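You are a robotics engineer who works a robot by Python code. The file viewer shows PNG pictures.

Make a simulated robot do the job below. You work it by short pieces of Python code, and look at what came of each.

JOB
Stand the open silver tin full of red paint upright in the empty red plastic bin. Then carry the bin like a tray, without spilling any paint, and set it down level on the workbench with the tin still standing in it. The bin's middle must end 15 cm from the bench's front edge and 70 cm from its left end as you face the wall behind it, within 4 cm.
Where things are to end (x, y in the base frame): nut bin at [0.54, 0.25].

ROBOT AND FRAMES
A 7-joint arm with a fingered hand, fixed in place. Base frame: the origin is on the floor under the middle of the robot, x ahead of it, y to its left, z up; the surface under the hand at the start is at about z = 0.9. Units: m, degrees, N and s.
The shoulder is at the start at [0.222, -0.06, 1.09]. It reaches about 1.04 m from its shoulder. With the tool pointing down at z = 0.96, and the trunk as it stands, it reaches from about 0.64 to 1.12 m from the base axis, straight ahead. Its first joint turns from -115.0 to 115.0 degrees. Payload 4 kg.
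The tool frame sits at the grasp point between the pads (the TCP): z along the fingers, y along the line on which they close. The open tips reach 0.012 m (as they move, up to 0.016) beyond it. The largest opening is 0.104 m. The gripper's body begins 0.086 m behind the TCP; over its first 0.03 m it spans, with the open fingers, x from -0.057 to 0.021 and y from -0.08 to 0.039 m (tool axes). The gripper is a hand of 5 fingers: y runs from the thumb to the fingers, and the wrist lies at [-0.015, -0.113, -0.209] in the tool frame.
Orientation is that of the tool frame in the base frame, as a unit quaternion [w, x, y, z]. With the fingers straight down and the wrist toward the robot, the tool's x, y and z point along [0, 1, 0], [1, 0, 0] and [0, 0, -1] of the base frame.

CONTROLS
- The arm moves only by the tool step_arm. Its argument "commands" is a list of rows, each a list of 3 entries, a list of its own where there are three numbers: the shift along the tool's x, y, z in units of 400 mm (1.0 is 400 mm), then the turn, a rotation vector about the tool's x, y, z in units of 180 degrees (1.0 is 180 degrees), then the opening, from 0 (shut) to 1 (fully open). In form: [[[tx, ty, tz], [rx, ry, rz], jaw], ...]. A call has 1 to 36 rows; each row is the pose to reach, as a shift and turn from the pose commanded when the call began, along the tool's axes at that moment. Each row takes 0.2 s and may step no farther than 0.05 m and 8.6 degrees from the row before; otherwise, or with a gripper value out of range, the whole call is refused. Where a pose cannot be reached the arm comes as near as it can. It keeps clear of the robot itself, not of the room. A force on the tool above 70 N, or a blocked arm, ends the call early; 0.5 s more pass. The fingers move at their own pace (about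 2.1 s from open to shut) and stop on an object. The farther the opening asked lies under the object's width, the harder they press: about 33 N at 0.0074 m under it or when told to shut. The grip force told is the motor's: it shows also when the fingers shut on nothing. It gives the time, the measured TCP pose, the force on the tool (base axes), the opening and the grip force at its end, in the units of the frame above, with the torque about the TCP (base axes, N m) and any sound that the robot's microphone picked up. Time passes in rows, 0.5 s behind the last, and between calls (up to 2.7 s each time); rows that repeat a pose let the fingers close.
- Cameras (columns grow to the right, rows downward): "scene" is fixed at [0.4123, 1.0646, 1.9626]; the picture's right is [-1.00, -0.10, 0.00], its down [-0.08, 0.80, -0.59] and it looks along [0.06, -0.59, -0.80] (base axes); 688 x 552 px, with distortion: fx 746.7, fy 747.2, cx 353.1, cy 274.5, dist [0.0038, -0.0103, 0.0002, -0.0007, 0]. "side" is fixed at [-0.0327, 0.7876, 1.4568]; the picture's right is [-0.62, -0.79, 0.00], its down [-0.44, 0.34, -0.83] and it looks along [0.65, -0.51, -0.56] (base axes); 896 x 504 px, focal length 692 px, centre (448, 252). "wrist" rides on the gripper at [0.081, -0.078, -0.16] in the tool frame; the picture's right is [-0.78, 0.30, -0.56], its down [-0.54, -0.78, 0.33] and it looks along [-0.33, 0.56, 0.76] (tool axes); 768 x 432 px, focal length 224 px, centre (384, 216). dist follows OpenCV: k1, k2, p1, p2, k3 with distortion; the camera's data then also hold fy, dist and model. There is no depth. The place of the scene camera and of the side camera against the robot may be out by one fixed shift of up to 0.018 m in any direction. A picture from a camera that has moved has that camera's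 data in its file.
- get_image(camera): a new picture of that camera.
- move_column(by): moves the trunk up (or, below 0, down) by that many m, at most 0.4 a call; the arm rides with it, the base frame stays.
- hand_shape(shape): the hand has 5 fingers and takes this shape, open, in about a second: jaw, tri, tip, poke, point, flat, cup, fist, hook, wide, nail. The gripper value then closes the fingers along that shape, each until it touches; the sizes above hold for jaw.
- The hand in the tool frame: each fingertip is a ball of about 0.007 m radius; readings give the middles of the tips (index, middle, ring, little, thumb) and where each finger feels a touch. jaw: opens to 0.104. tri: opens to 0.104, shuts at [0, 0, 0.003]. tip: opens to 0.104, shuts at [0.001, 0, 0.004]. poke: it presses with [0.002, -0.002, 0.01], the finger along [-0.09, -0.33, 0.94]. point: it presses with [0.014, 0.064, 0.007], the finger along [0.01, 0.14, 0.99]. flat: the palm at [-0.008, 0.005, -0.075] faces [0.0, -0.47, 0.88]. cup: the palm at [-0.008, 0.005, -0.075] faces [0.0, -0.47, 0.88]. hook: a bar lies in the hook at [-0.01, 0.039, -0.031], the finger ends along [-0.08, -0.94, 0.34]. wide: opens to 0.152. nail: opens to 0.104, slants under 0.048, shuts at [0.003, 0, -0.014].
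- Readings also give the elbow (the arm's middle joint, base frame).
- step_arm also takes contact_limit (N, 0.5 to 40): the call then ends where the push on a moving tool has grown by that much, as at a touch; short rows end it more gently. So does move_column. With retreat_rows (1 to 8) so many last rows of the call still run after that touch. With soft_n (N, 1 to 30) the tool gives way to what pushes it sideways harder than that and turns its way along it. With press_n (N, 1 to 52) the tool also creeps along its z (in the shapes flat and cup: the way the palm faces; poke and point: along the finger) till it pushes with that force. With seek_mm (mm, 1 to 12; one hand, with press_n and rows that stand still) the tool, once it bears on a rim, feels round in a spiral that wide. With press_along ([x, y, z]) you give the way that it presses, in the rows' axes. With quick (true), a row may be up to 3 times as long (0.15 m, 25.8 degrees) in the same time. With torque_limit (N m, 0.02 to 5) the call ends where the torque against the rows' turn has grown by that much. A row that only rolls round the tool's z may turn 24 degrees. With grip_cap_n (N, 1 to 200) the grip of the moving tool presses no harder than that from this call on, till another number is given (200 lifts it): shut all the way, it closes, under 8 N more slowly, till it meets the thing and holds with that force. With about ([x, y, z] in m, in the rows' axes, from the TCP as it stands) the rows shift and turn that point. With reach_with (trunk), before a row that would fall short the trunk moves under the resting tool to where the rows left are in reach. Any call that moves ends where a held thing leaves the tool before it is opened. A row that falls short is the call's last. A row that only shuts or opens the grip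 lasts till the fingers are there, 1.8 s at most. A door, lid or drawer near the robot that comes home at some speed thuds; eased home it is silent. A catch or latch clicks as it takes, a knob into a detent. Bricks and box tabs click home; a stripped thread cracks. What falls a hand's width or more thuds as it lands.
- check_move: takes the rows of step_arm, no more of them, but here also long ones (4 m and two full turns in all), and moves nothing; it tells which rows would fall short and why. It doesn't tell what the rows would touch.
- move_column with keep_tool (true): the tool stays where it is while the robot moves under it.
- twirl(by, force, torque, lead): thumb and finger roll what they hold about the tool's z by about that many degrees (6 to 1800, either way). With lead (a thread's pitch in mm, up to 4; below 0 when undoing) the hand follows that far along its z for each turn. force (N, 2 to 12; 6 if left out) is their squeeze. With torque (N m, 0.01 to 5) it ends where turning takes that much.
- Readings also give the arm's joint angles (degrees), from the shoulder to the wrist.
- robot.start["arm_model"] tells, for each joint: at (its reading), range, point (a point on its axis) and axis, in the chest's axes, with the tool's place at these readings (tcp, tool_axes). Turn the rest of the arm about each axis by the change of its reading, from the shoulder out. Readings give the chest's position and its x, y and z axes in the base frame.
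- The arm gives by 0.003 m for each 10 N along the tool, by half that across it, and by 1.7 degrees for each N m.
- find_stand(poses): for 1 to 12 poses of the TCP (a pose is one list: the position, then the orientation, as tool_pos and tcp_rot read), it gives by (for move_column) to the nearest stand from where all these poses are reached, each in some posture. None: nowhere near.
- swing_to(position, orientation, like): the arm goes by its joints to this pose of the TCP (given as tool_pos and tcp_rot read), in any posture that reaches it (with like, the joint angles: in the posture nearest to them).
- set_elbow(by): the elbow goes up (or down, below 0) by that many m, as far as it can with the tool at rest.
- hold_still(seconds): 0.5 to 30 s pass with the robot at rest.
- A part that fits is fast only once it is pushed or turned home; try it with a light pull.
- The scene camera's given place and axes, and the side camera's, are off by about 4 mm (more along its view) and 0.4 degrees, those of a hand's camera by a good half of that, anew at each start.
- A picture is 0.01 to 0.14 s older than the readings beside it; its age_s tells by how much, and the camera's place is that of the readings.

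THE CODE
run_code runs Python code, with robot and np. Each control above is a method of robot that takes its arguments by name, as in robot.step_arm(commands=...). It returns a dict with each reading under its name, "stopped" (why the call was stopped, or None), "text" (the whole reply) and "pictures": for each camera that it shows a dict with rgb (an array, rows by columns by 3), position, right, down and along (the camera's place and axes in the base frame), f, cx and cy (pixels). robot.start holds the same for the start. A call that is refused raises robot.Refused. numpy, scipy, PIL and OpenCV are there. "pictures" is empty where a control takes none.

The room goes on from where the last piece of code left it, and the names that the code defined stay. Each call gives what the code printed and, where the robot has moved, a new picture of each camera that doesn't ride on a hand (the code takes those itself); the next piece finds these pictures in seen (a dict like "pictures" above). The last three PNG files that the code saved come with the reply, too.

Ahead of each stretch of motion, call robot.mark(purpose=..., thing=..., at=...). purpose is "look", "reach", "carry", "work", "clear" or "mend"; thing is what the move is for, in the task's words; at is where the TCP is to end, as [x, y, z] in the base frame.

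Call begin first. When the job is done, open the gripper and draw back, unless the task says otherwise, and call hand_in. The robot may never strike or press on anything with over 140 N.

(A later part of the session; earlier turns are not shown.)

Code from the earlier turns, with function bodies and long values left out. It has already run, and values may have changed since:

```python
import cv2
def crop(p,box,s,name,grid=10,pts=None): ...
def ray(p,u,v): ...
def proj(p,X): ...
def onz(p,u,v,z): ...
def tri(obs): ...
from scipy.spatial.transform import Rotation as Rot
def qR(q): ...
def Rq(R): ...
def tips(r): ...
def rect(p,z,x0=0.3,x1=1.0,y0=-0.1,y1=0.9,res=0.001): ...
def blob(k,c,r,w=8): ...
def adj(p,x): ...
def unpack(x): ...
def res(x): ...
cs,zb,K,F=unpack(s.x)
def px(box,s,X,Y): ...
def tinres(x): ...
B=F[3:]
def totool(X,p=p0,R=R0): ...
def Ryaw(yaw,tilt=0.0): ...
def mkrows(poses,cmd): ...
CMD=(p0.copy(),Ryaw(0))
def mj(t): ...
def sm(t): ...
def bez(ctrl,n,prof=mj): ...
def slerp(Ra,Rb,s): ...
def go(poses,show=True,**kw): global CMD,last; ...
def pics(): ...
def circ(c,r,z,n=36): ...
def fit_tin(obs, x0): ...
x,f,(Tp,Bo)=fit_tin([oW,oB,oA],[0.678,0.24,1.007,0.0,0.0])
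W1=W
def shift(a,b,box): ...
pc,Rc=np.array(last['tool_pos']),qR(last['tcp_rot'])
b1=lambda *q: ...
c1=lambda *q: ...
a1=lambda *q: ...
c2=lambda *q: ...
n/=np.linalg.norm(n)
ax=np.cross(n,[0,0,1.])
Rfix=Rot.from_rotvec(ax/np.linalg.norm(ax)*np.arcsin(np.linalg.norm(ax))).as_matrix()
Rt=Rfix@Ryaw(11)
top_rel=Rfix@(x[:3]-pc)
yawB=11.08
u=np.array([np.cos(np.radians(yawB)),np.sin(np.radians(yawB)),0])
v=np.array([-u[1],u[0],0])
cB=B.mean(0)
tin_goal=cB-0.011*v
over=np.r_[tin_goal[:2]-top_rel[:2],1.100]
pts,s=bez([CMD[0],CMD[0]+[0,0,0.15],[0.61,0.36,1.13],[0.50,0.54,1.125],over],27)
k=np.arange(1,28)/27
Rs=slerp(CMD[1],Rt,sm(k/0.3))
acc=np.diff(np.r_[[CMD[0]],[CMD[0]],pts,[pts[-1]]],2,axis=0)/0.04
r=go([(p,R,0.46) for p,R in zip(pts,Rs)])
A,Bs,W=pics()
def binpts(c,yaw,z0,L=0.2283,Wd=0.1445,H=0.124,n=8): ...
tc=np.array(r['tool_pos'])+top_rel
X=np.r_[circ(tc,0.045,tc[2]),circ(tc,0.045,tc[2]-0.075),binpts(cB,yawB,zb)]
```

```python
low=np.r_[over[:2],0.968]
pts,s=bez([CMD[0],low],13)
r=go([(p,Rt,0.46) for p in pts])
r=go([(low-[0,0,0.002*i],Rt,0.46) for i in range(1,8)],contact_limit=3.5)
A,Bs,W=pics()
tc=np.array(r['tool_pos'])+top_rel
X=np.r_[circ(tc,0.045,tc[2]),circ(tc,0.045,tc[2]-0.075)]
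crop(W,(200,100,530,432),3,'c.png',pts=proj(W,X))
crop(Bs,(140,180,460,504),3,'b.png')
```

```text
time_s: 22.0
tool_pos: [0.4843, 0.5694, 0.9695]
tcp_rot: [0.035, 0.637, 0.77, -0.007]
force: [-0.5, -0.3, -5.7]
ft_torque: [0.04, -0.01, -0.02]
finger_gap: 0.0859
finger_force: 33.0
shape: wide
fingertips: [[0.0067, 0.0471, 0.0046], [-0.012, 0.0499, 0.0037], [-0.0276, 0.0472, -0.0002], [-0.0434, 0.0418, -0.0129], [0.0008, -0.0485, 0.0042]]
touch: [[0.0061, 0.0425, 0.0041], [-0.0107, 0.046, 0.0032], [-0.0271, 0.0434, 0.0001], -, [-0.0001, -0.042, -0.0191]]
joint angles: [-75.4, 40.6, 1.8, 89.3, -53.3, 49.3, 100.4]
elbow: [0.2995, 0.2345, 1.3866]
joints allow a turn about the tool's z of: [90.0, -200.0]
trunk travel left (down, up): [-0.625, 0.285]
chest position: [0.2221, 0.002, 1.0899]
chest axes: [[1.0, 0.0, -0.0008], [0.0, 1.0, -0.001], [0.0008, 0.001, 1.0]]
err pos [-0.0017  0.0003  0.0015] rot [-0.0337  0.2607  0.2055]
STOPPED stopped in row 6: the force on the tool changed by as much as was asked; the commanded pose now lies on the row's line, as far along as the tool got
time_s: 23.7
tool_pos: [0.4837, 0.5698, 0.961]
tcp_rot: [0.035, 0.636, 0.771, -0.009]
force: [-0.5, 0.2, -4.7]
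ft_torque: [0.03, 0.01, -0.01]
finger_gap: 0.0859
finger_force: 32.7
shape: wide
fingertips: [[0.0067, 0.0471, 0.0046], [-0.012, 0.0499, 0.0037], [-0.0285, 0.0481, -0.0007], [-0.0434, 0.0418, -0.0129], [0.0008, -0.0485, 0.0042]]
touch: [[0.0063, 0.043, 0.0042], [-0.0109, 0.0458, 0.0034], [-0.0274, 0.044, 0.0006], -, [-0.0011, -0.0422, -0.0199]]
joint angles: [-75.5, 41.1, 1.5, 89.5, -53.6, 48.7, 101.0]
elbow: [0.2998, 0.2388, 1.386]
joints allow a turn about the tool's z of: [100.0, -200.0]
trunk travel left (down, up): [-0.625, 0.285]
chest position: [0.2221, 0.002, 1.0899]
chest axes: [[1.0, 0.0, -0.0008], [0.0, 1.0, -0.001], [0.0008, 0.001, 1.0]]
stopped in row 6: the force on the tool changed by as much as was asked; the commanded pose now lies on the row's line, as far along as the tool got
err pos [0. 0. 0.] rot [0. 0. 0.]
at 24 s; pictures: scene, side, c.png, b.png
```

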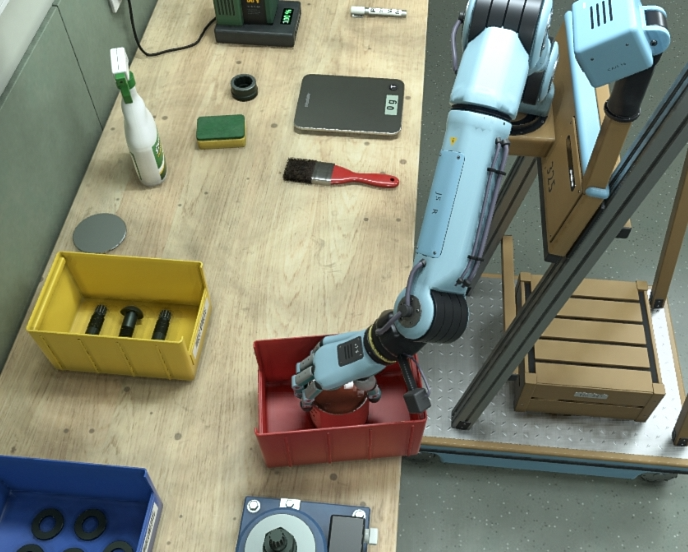

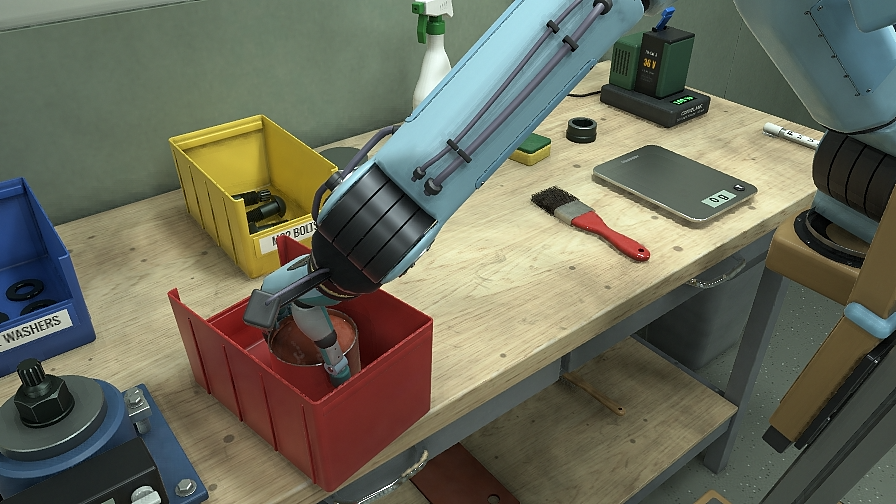

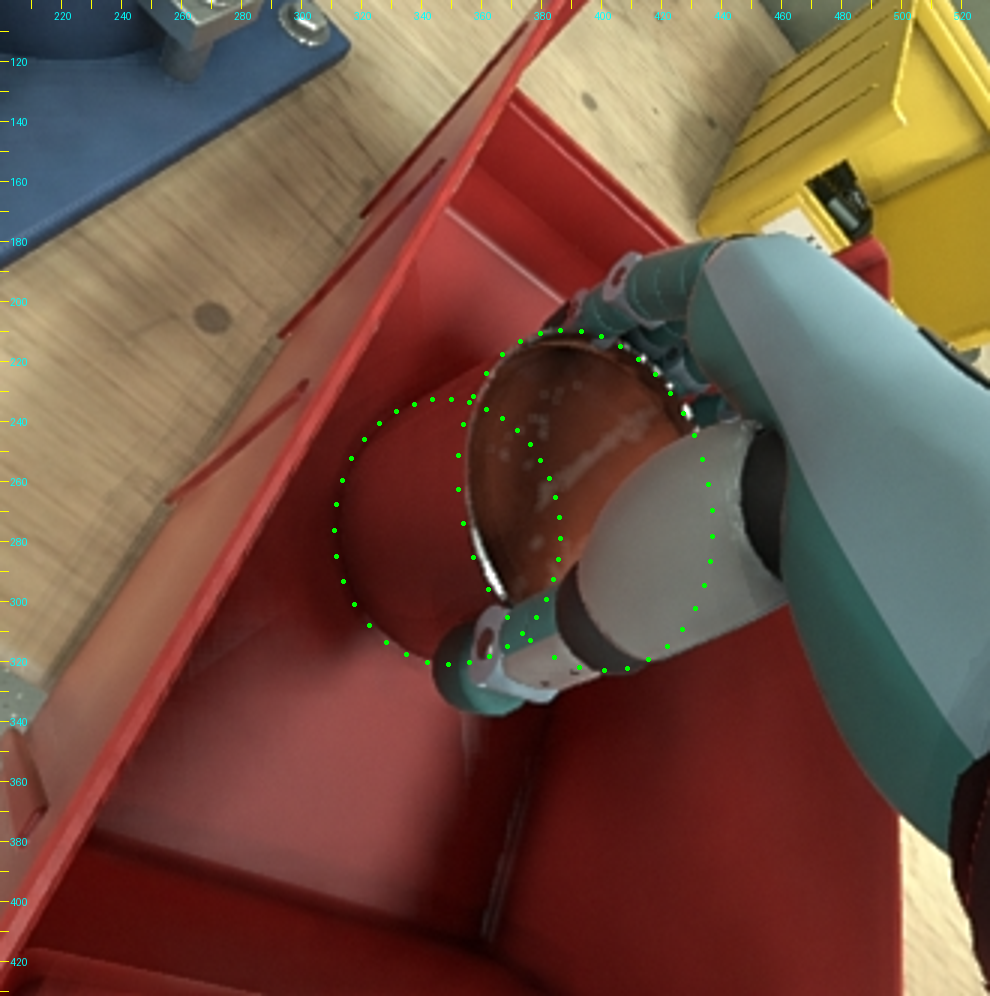

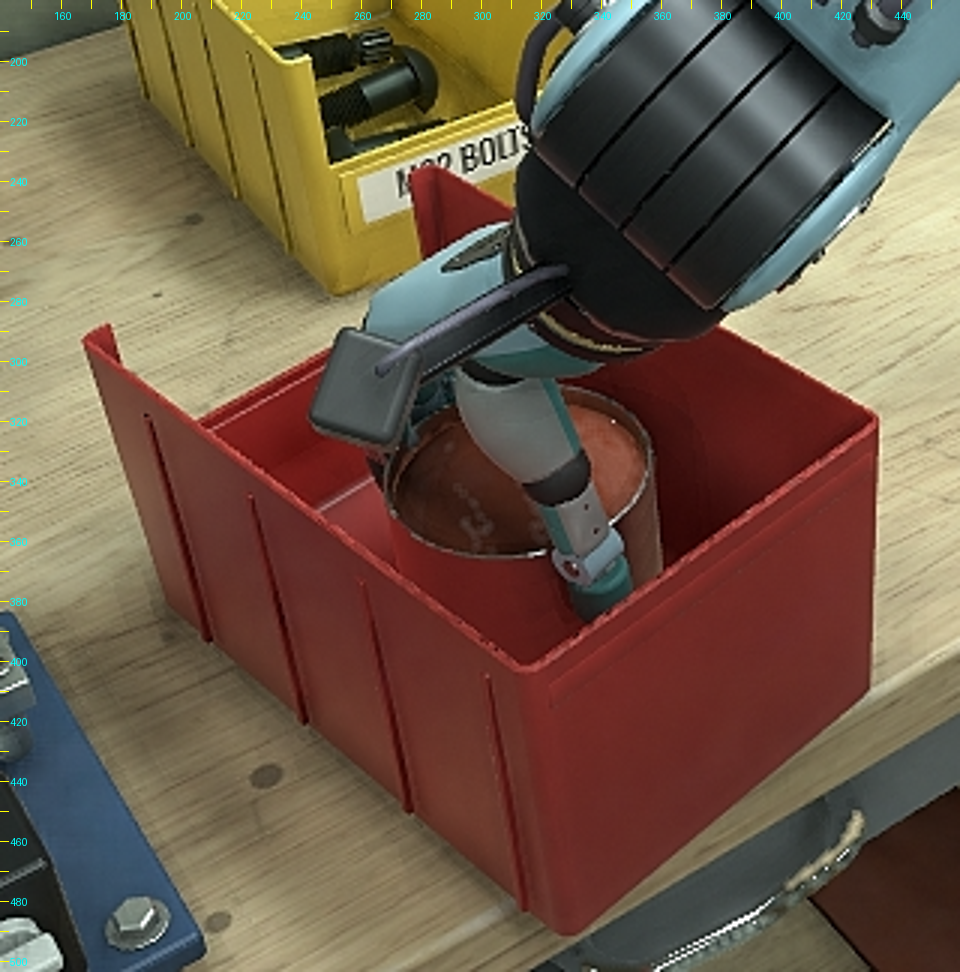

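```python
CMD=(np.r_[over[:2],0.9597],Rt)
p1=CMD[0]-[0,0,0.0012]
r=go([(p1,Rt,0.46)])
robot.mark(purpose='clear',thing='tin of red paint',at=[*over[:2],1.05])
r=go([(p1,Rt,0.56),(p1,Rt,0.62),(p1,Rt,0.80)])
A,Bs,W=pics()
crop(W,(200,100,530,432),3,'c.png')
crop(Bs,(140,180,460,504),3,'b.png')
```

```text
time_s: 24.1
tool_pos: [0.4837, 0.5696, 0.961]
tcp_rot: [0.035, 0.636, 0.771, -0.009]
force: [0.0, 0.2, -3.2]
ft_torque: [-0.02, 0.09, 0.02]
finger_gap: 0.0856
finger_force: 33.6
shape: wide
fingertips: [[0.0054, 0.0471, 0.0039], [-0.012, 0.0499, 0.0037], [-0.028, 0.0473, -0.0002], [-0.0434, 0.0418, -0.0129], [0.0008, -0.0485, 0.0042]]
touch: [[0.0054, 0.0428, 0.0042], [-0.0111, 0.0466, 0.0039], [-0.0271, 0.0423, -0.0002], -, [0.0004, -0.0417, -0.0189]]
joint angles: [-75.6, 41.1, 1.5, 89.5, -53.6, 48.7, 101.0]
elbow: [0.2998, 0.2388, 1.386]
joints allow a turn about the tool's z of: [100.0, -200.0]
trunk travel left (down, up): [-0.625, 0.285]
chest position: [0.2221, 0.0019, 1.0899]
chest axes: [[1.0, 0.0, -0.0008], [0.0, 1.0, -0.001], [0.0008, 0.001, 1.0]]
err pos [-0.0023  0.0005  0.0025] rot [0.1379 0.1182 0.0359]
time_s: 26.0
tool_pos: [0.4835, 0.5684, 0.96]
tcp_rot: [0.035, 0.636, 0.771, -0.009]
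force: [-0.8, 0.8, -0.3]
mean force: [-0.05, 0.01, 0.14]
ft_torque: [0.0, 0.02, -0.01]
finger_gap: 0.1252
finger_force: 0.0
shape: wide
fingertips: [[0.006, 0.0675, -0.0034], [-0.0105, 0.0681, -0.0003], [-0.0281, 0.0683, -0.0039], [-0.043, 0.0654, -0.0247], [0.0015, -0.0684, -0.0037]]
joint angles: [-75.6, 41.3, 1.4, 89.4, -53.7, 48.7, 101.1]
elbow: [0.2957, 0.2407, 1.3811]
joints allow a turn about the tool's z of: [100.0, -200.0]
trunk travel left (down, up): [-0.625, 0.285]
chest position: [0.222, 0.0018, 1.09]
chest axes: [[1.0, 0.0, -0.0007], [0.0, 1.0, -0.0009], [0.0007, 0.0009, 1.0]]
err pos [-0.0025 -0.0007  0.0015] rot [0.1379 0.1182 0.0359]
at 28 s; pictures: scene, side, c.png, b.png
```

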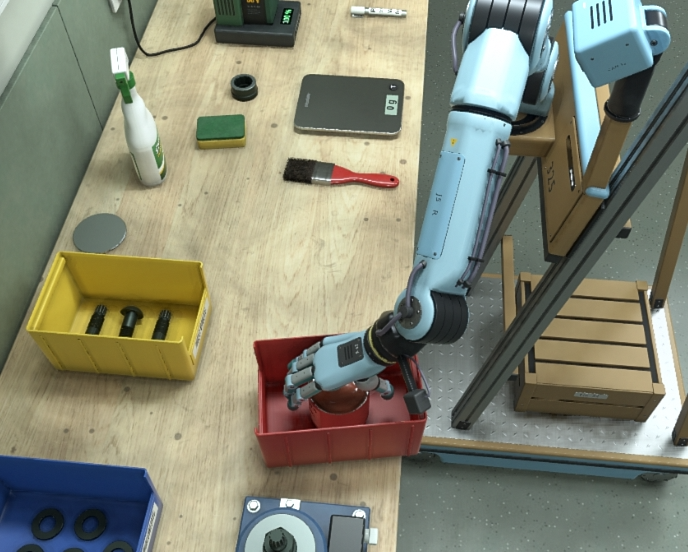

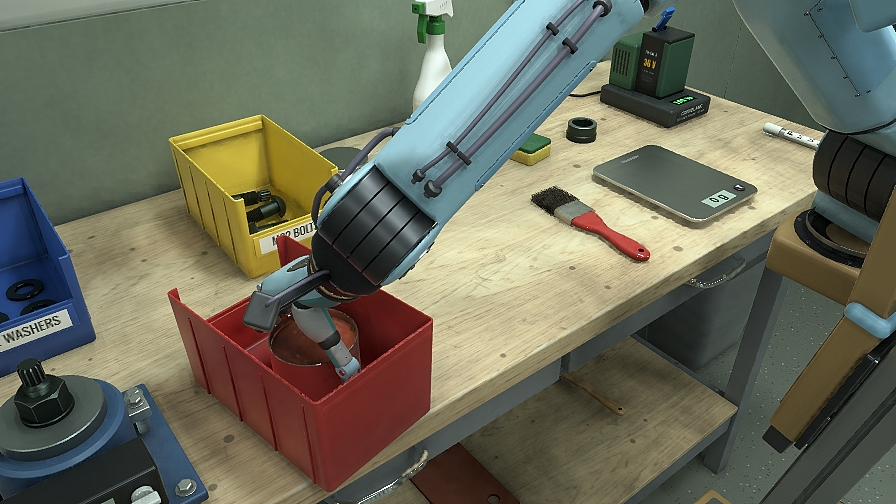

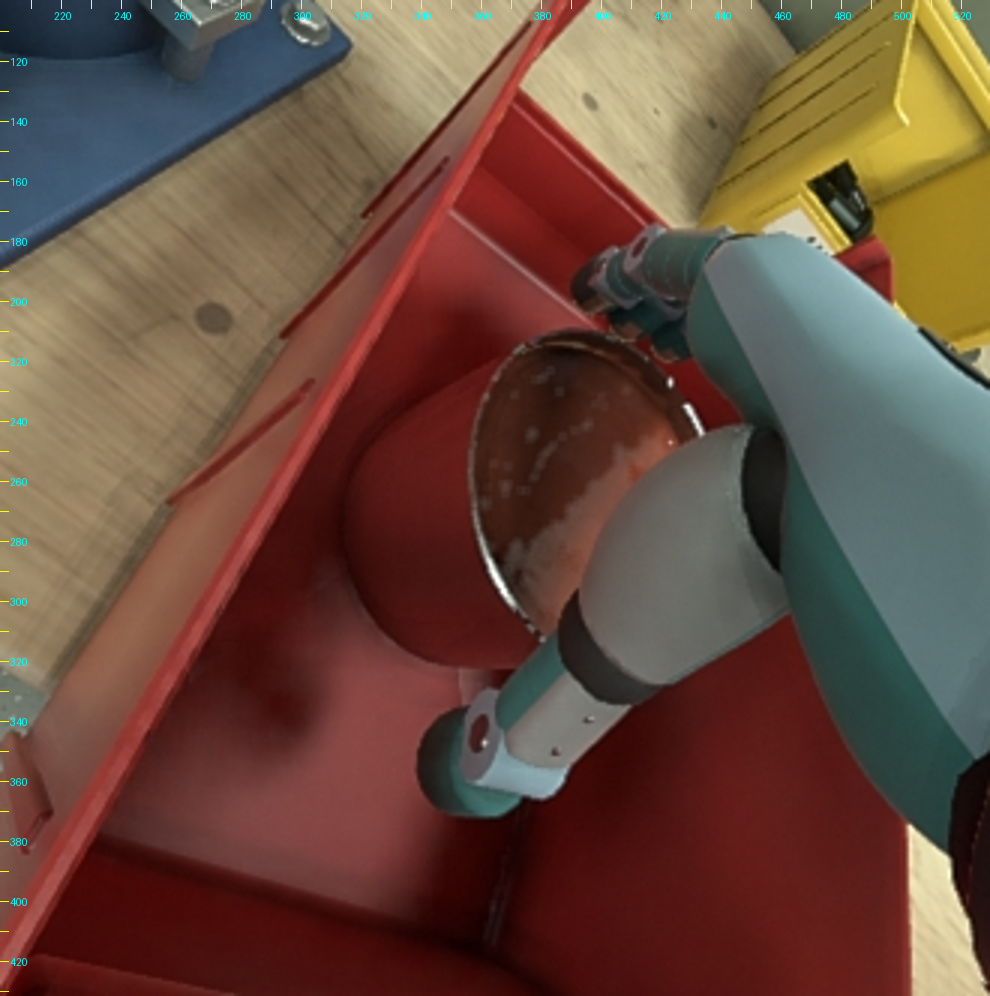

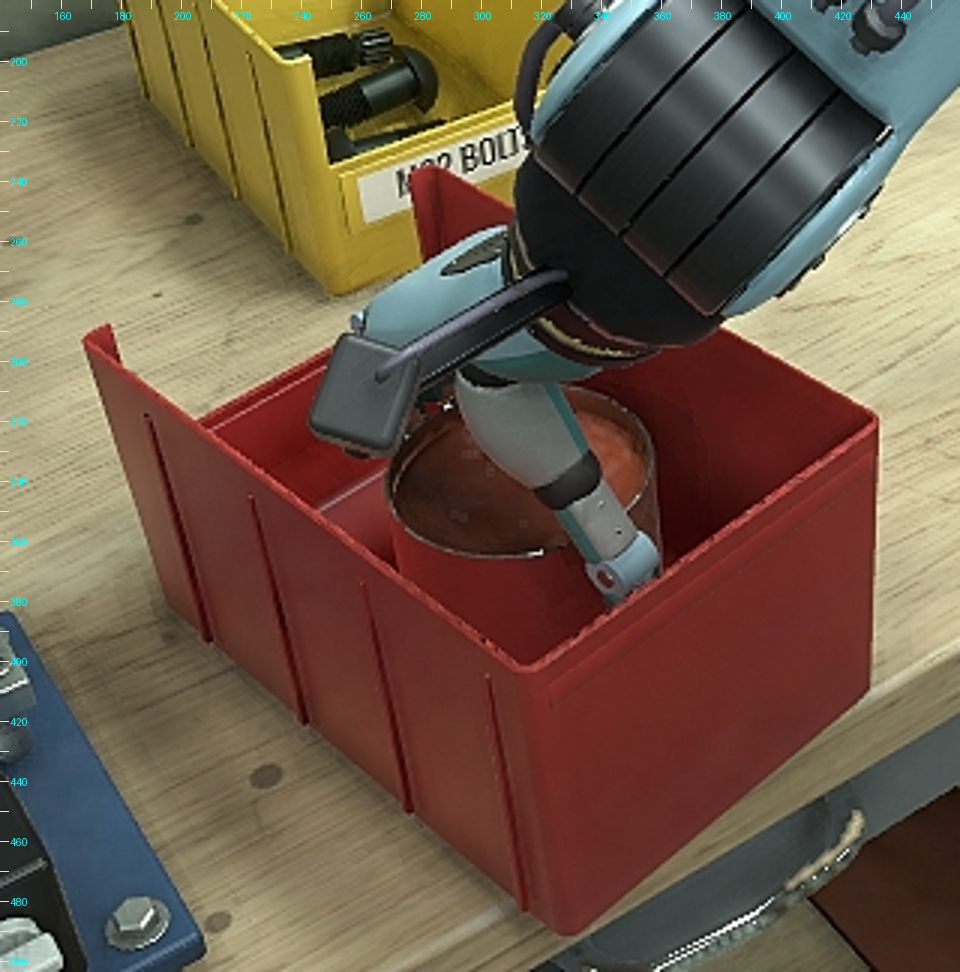

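```python
wall=cB+0.0722*v-0.009*u
pre=np.r_[wall[:2],1.047]
robot.mark(purpose='reach',thing='red plastic bin',at=[*wall[:2],0.965])
N=25;k=np.arange(1,N+1)/N
Rg=Ryaw(yawB+90,10)
z=CMD[0][2]+(1.060-CMD[0][2])*mj(np.clip(k/0.42,0,1))-(1.060-pre[2])*sm((k-0.65)/0.35)
h=sm((k-0.28)/0.72)
xy=CMD[0][:2]+h[:,None]*(pre[:2]-CMD[0][:2])
Rs=slerp(CMD[1],Rg,h)
jaw=0.80-(0.80-0.16)*np.clip((k-0.28)/0.6,0,1)
poses=[(np.r_[a,b],R,j) for a,b,R,j in zip(xy,z,Rs,jaw)]
print(np.c_[xy,z,h,jaw][::2]);print('max turn',max(np.degrees(Rot.from_matrix(a.T@b).magnitude()) for a,b in zip(Rs[:-1],Rs[1:])))
c=robot.check_move(commands=mkrows(poses,CMD));print(c['text'])
if 'every row is in reach' in c['text']:
    r=go(poses)
    A,Bs,W=pics()
    X=np.r_[tips(r),binpts(cB,yawB,zb)]
    crop(W,(200,100,530,432),3,'c.png',pts=proj(W,X))
    crop(Bs,(140,160,400,420),4,'b.png',pts=proj(Bs,X))
    crop(A,(255,300,435,480),6,'a.png',pts=proj(A,X))
```

```text
[[0.486  0.5691 0.9593 0.     0.8   ]
 [0.486  0.5691 0.9732 0.     0.8   ]
 [0.486  0.5691 1.0047 0.     0.8   ]
 [0.486  0.5691 1.0387 0.     0.8   ]
 [0.4851 0.5715 1.0576 0.0343 0.7147]
 [0.4827 0.5778 1.06   0.1262 0.6293]
 [0.4794 0.5871 1.06   0.2593 0.544 ]
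 [0.4754 0.5981 1.06   0.417  0.4587]
 [0.4712 0.6096 1.0597 0.583  0.3733]
 [0.4671 0.6206 1.057  0.7407 0.288 ]
 [0.4638 0.6298 1.0527 0.8738 0.2027]
 [0.4614 0.6362 1.0487 0.9657 0.16  ]
 [0.4606 0.6386 1.047  1.     0.16  ]]
max turn 7.504232802550255
every row is in reach
fingertips at the last pose, as now bent (base frame): [[0.44, 0.703, 1.04], [0.456, 0.707, 1.038], [0.473, 0.711, 1.042], [0.488, 0.714, 1.062], [0.471, 0.574, 1.065]]
time_s: 34.1
tool_pos: [0.4592, 0.6387, 1.0493]
tcp_rot: [0.01, -0.096, 0.992, -0.086]
force: [0.6, 0.0, -0.2]
ft_torque: [0.02, -0.01, 0.02]
finger_gap: 0.0231
finger_force: 0.0
shape: wide
fingertips: [[0.0058, 0.0192, 0.0043], [-0.0109, 0.0198, 0.0034], [-0.0271, 0.0203, 0.0003], [-0.0431, 0.0204, -0.0114], [0.0001, -0.02, 0.0026]]
joint angles: [-41.6, 51.3, 50.8, 69.1, -32.0, 49.8, -14.4]
elbow: [0.4595, 0.1965, 1.3345]
joints allow a turn about the tool's z of: [130.0, -50.0]
trunk travel left (down, up): [-0.625, 0.285]
chest position: [0.2223, 0.0018, 1.0895]
chest axes: [[1.0, 0.0, -0.0009], [0.0, 1.0, -0.0008], [0.0009, 0.0008, 1.0]]
err pos [-0.0014  0.0001  0.0023] rot [-0.0719 -0.1862  0.0412]
at 36 s; pictures: scene, side, c.png, b.png, a.png
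```

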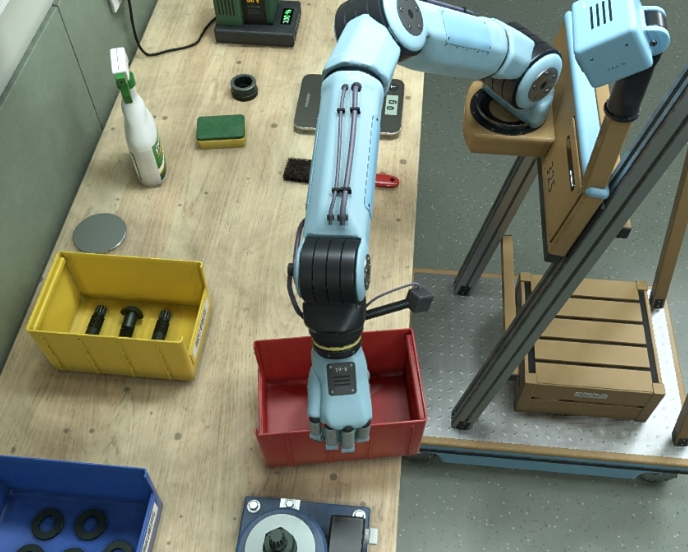

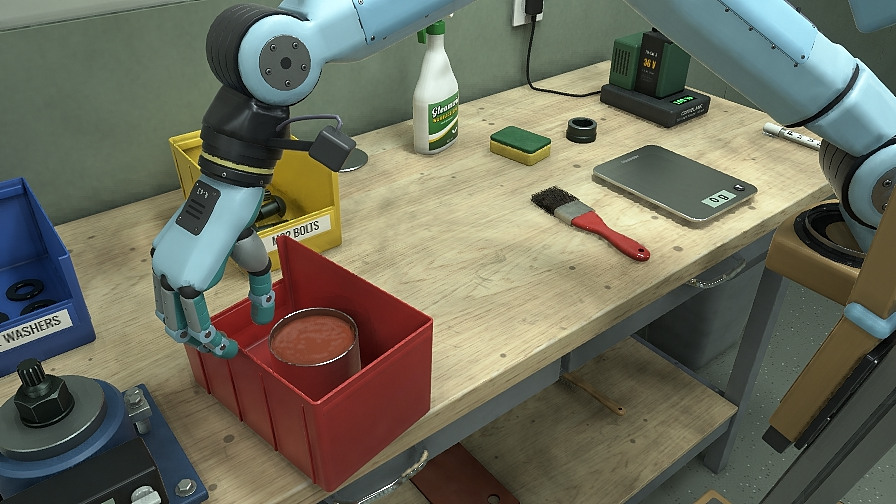

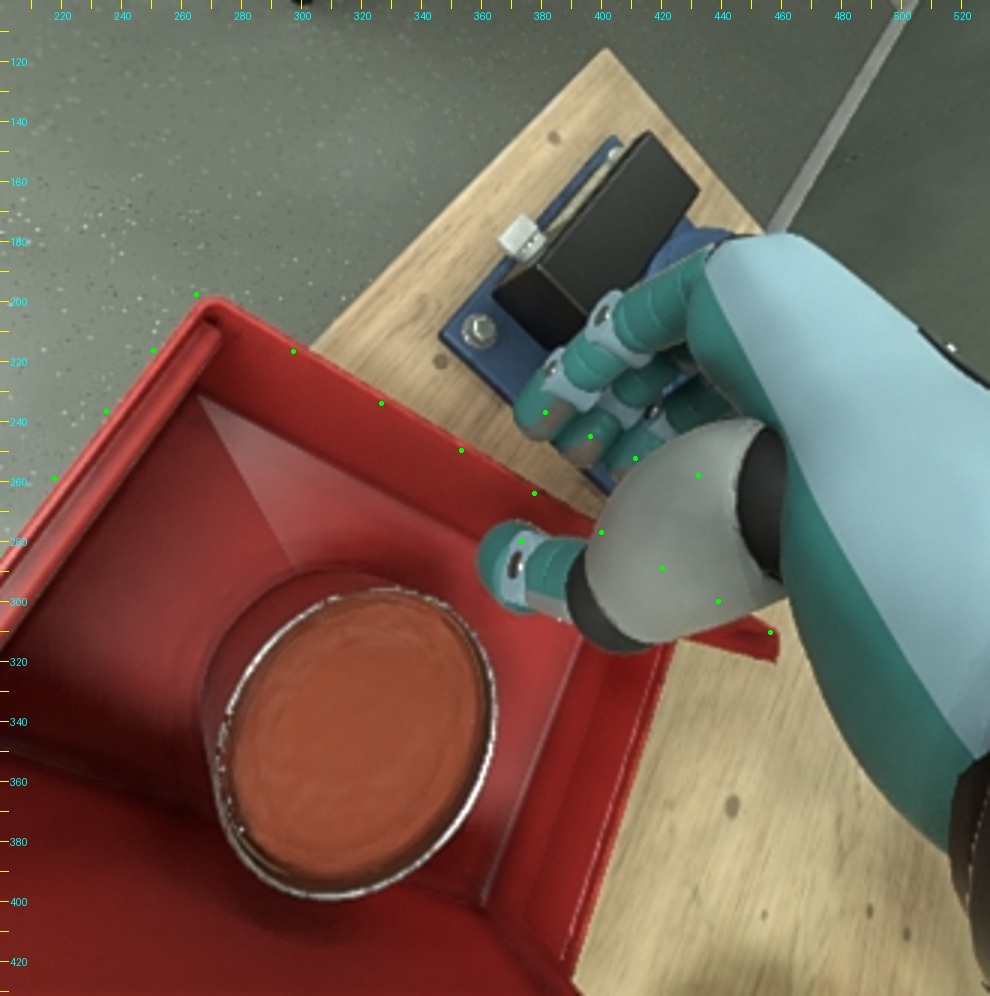

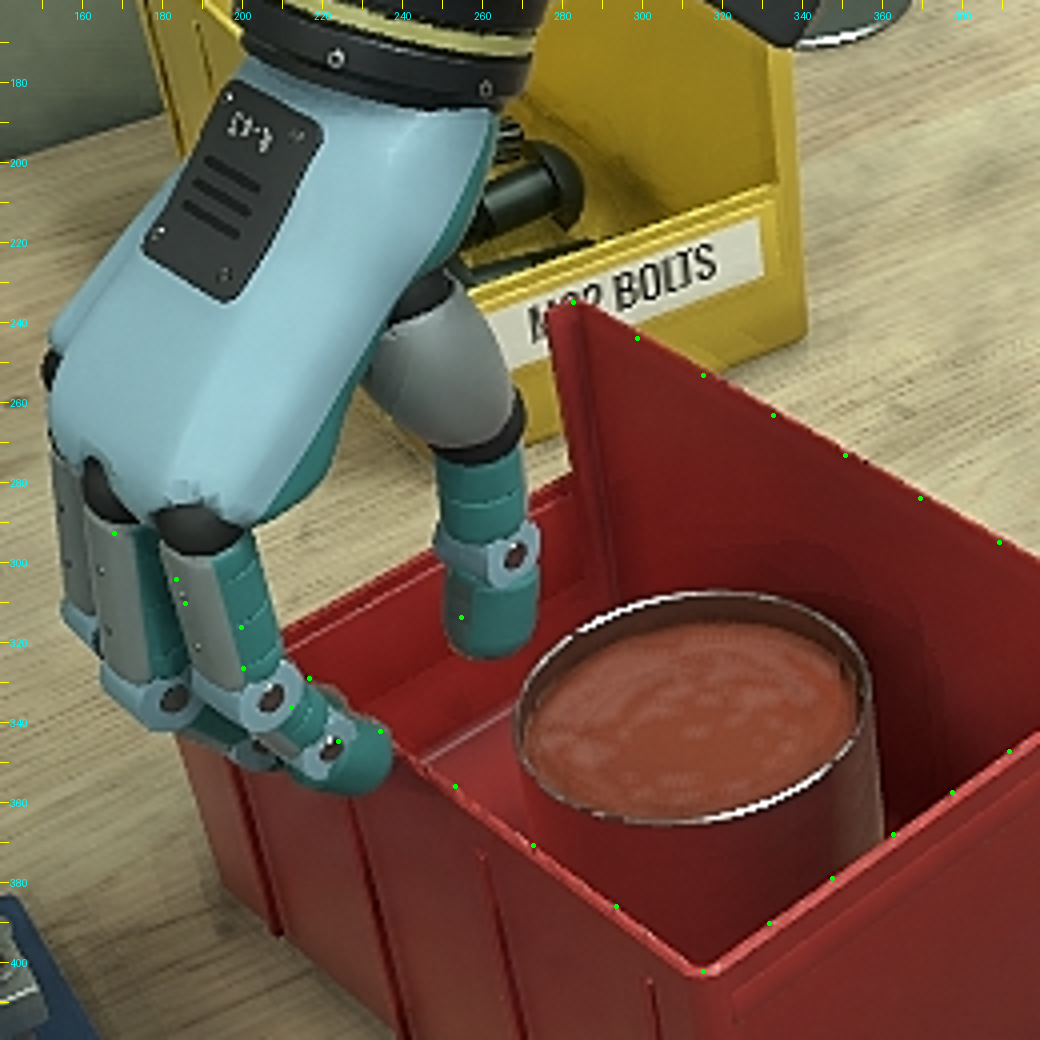

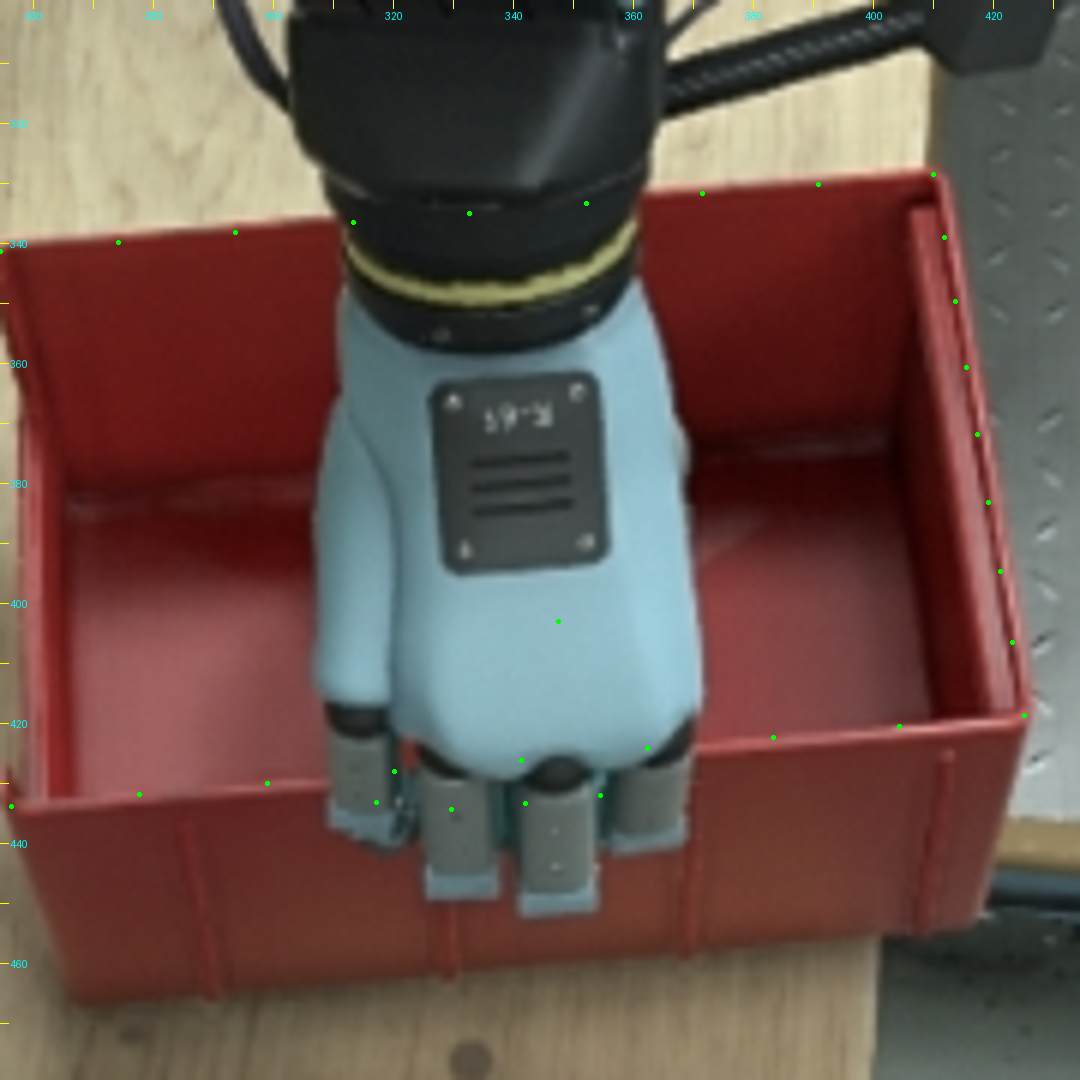

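```python
pc,Rc=np.array(last['tool_pos']),qR(last['tcp_rot'])
bb=lambda *q:px((140,160),4,*q); cc=lambda *q:px((200,100),3,*q)
for n_,o in {'thumb DIP':[(Bs,*bb(515,555)),(W,*cc(515,565))],
 'thumb tip vis':[(Bs,*bb(488,615)),(W,*cc(522,565))],
 'thumb MCP':[(Bs,*bb(477,425)),(W,*cc(625,595))],
 'thumb bulge':[(Bs,*bb(440,370)),(W,*cc(690,530))],
 'thumb base':[(Bs,*bb(410,295)),(W,*cc(800,500))],
 'index DIP':[(Bs,*bb(330,747)),(W,*cc(551,367))],
 'index PIP':[(Bs,*bb(271,697)),(W,*cc(602,317))]}.items():
    X,e=tri(o);print(n_,totool(X,pc,Rc),e)
print('cam',totool(W['position'],pc,Rc))
oB=(Bs,[bb(*q) for q in [(720,592),(600,612),(518,705),(560,792),(680,823),(810,790),(870,700),(820,620)]],[])
oW=(W,[cc(*q) for q in [(390,588),(290,622),(222,735),(232,850),(330,897),(450,825),(495,715),(465,622)]],[cc(*q) for q in [(203,680),(250,595),(330,567)]])
x2,f,_=fit_tin([oW,oB],[0.483,0.559,0.977,0,0]);print(x2,np.round(f,1));print('tin in bin u,v',(x2[:3]-cB)@u,(x2[:3]-cB)@v)
print('wall by wrist',[(onz(W,*cc(*q),1.023)-cB)@v for q in [(300,345),(400,405),(500,465),(590,520)]])
print('wall by side',[(onz(Bs,*bb(*q),1.023)-cB)@v for q in [(450,785),(550,858),(650,932)]])
print('tcp',(pc-cB)@u,(pc-cB)@v)
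crop(W,(340,200,490,340),7,'c.png')
crop(Bs,(190,200,310,370),6,'b.png')
```

```text
thumb DIP [ 0.0091 -0.0325 -0.0132] [0.0013, 0.0013]
thumb tip vis [-0.0025 -0.0256  0.0071] [0.0021, 0.0021]
thumb MCP [ 0.0015 -0.0383 -0.0459] [0.0025, 0.0025]
thumb bulge [ 0.01   -0.0316 -0.0714] [0.0022, 0.0022]
thumb base [ 0.0121 -0.0308 -0.0948] [0.0029, 0.0029]
index DIP [ 0.0157  0.0252 -0.0071] [0.0011, 0.0011]
index PIP [ 0.0172  0.0319 -0.0305] [0.0011, 0.0011]
cam [ 0.0818 -0.078  -0.1585]
[ 0.486   0.5564  0.9771 -0.0104 -0.0224] [ 0.2 -0.6 -2.6 -0.2  0.6  0.2  1.5  1.4  0.5  1.8  0.1  0.   0.7 -1.3 -0.5  1.   2.6  1.4 -0.1]
tin in bin u,v 0.0001562063365528328 -0.013409116633936454
wall by wrist [np.float64(0.0748057866690735), np.float64(0.07465603649030586), np.float64(0.07448773620333658), np.float64(0.07402459372351126)]
wall by side [np.float64(0.07255619946054574), np.float64(0.07229773372944254), np.float64(0.07224190582543938)]
tcp -0.010323269059446534 0.07255203017267359
at 36 s; pictures: c.png, b.png
```

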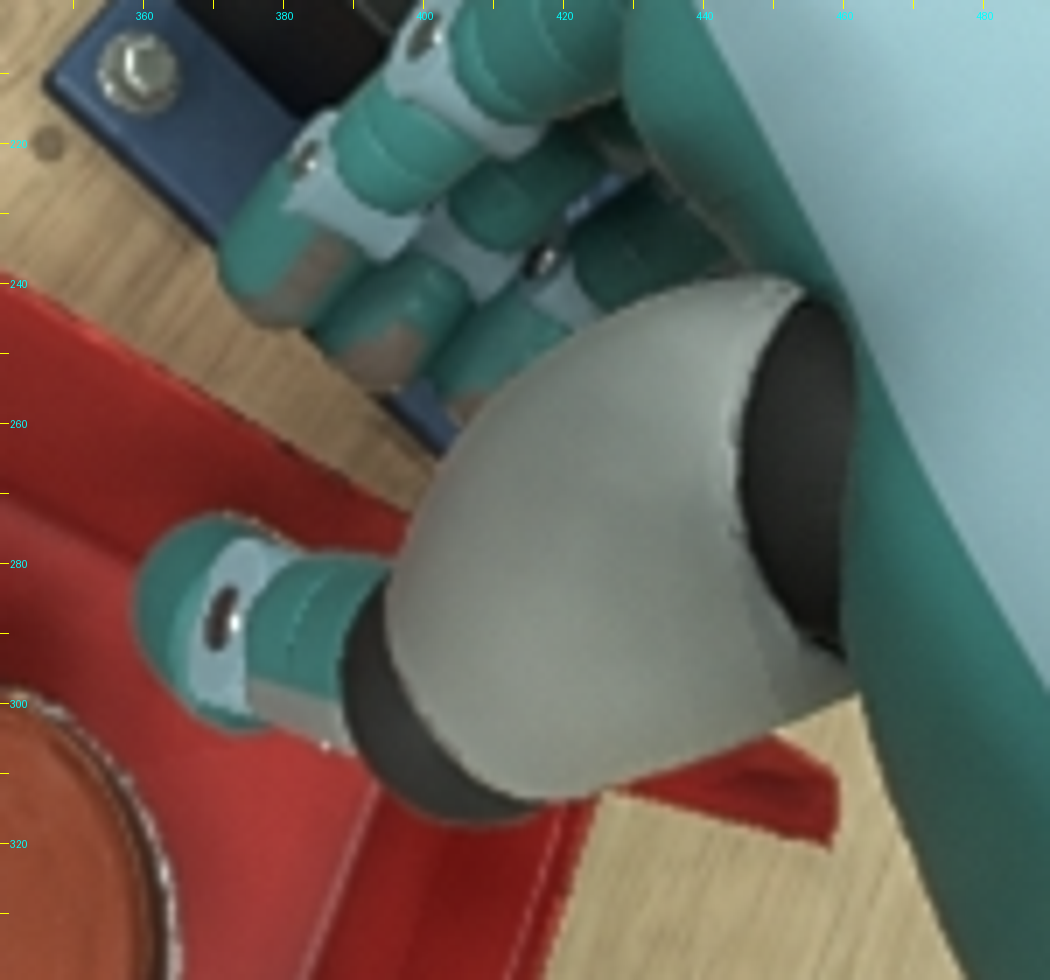

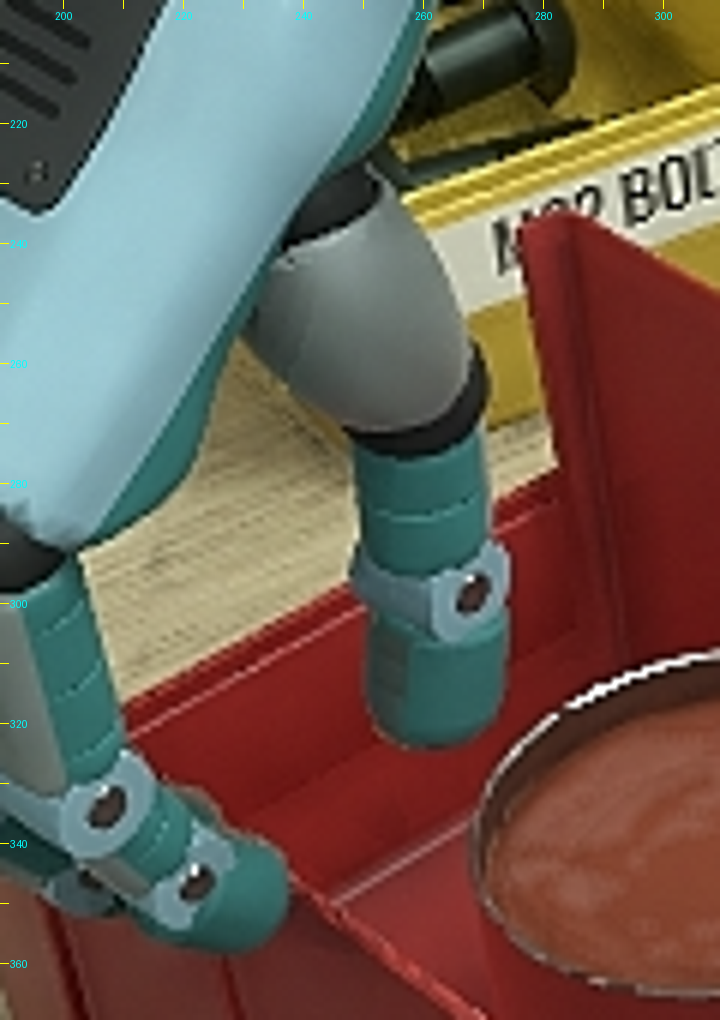

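```python
wall=cB+0.0732*v-0.008*u
Gb=np.r_[wall[:2],0.952];Rg=Ryaw(yawB+90,12)
N=12;k=np.arange(1,N+1)/N
P0=CMD[0].copy();Rs=slerp(CMD[1],Rg,sm(k/0.4))
poses=[(np.r_[P0[:2]+(Gb[:2]-P0[:2])*sm(a/0.3),P0[2]+(Gb[2]-P0[2])*a],R,0.11) for a,R in zip(k,Rs)]
r=go(poses,contact_limit=4)
A,Bs,W=pics()
X=np.r_[tips(r),binpts(cB,yawB,zb)]
crop(W,(250,130,530,432),4,'c.png',pts=proj(W,X))
crop(Bs,(140,220,400,480),4,'b.png',pts=proj(Bs,X))
```

```text
time_s: 43.8
tool_pos: [0.4589, 0.6394, 0.9541]
tcp_rot: [0.01, -0.096, 0.99, -0.105]
force: [0.2, -0.6, -0.3]
ft_torque: [-0.02, 0.03, 0.0]
finger_gap: 0.0164
finger_force: 0.1
shape: wide
fingertips: [[0.0065, 0.0153, 0.0034], [-0.0114, 0.0157, 0.004], [-0.0271, 0.0161, -0.0008], [-0.0427, 0.0193, -0.0119], [-0.0004, -0.0173, 0.0034]]
joint angles: [-43.8, 56.7, 45.9, 72.0, -34.5, 43.1, -13.1]
elbow: [0.4684, 0.2158, 1.3001]
joints allow a turn about the tool's z of: [130.0, -60.0]
trunk travel left (down, up): [-0.625, 0.285]
chest position: [0.2223, 0.0019, 1.0895]
chest axes: [[1.0, 0.0, -0.0009], [0.0, 1.0, -0.0009], [0.0009, 0.0009, 1.0]]
err pos [-0.0025 -0.0004  0.0021] rot [0.1064 0.0212 0.0005]
at 46 s; pictures: scene, side, c.png, b.png
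```

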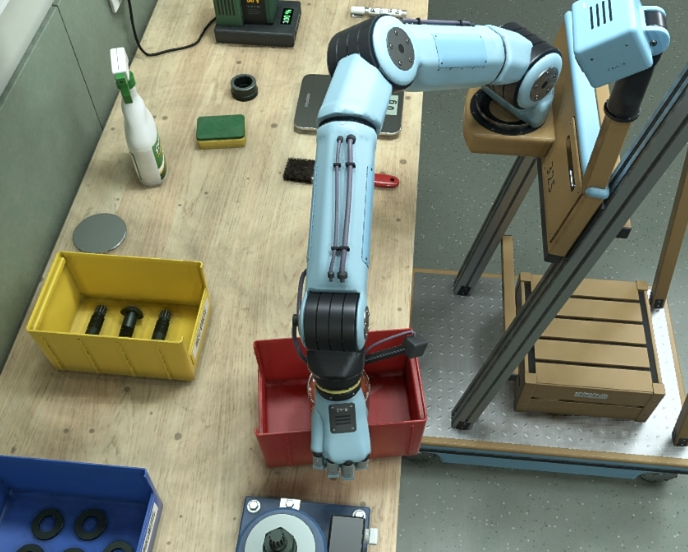

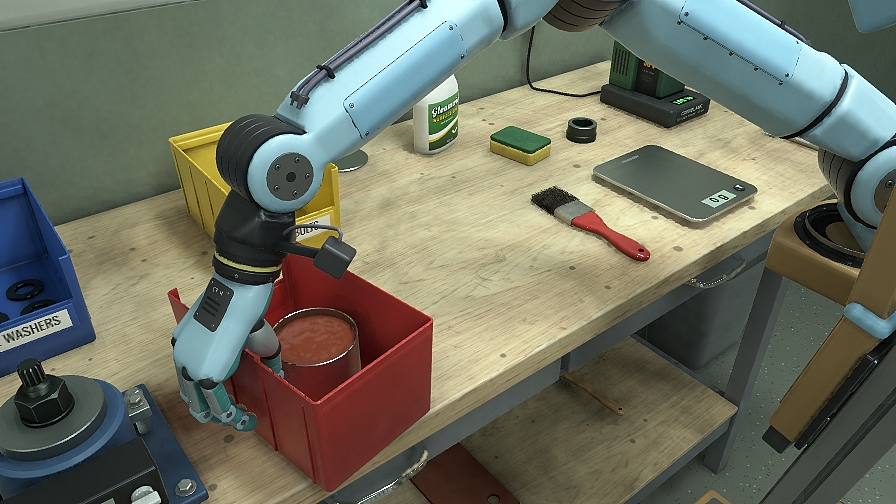

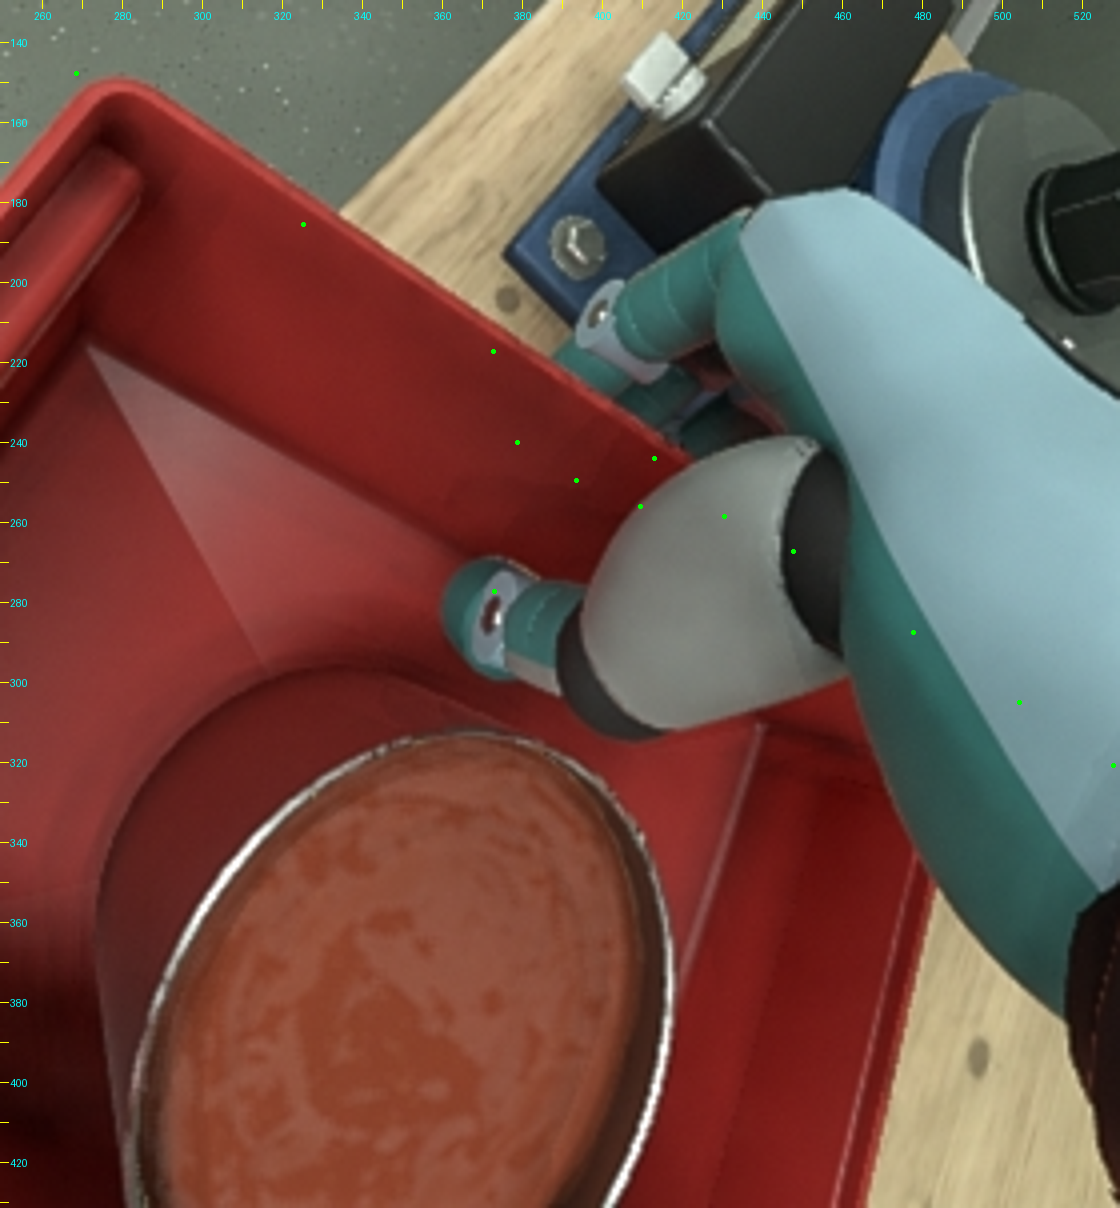

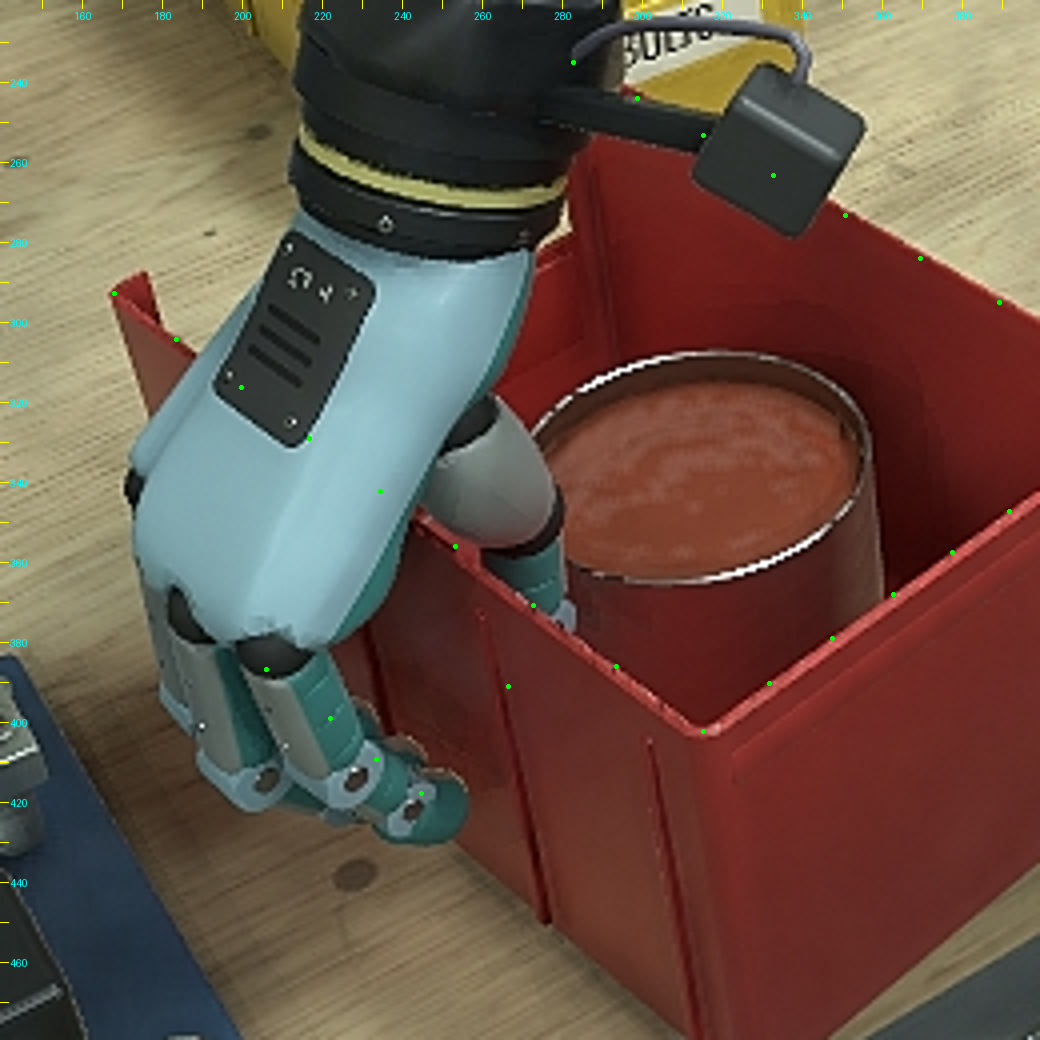

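```python
Wpre,Bpre,Apre=W,Bs,A
r=go([(Gb,Rg,0.0)])
A,Bs,W=pics()
X=np.r_[tips(r),binpts(cB,yawB,zb)]
crop(W,(250,130,530,432),4,'c.png',pts=proj(W,X))
crop(Bs,(140,220,460,504),4,'b.png',pts=proj(Bs,X))
```

```text
time_s: 50.1
tool_pos: [0.459, 0.6391, 0.9532]
tcp_rot: [0.009, -0.099, 0.99, -0.104]
force: [-0.4, 1.9, -0.4]
mean force: [-0.23, 0.76, 0.24]
ft_torque: [0.18, 0.07, 0.2]
finger_gap: 0.0003
finger_force: 33.2
shape: wide
fingertips: [[0.0042, 0.0063, 0.004], [-0.0119, 0.0057, 0.0028], [-0.0284, 0.006, -0.0005], [-0.0427, 0.0041, -0.0116], [0.0, -0.0065, 0.0023]]
touch: [[0.0052, 0.002, 0.0051], [-0.0135, 0.0016, 0.0044], [-0.029, 0.0009, 0.0013], [-0.043, -0.0009, -0.0111], [-0.0006, -0.001, 0.0016]]
joint angles: [-43.5, 56.7, 46.1, 72.2, -34.5, 42.7, -13.4]
elbow: [0.4717, 0.2159, 1.297]
joints allow a turn about the tool's z of: [130.0, -60.0]
trunk travel left (down, up): [-0.625, 0.285]
chest position: [0.2223, 0.0019, 1.0894]
chest axes: [[1.0, 0.0, -0.0009], [0.0, 1.0, -0.0009], [0.0009, 0.0009, 1.0]]
err pos [-0.0024 -0.0007  0.0012] rot [-0.0215  0.0878 -0.3504]
at 52 s; pictures: scene, side, c.png, b.png
```

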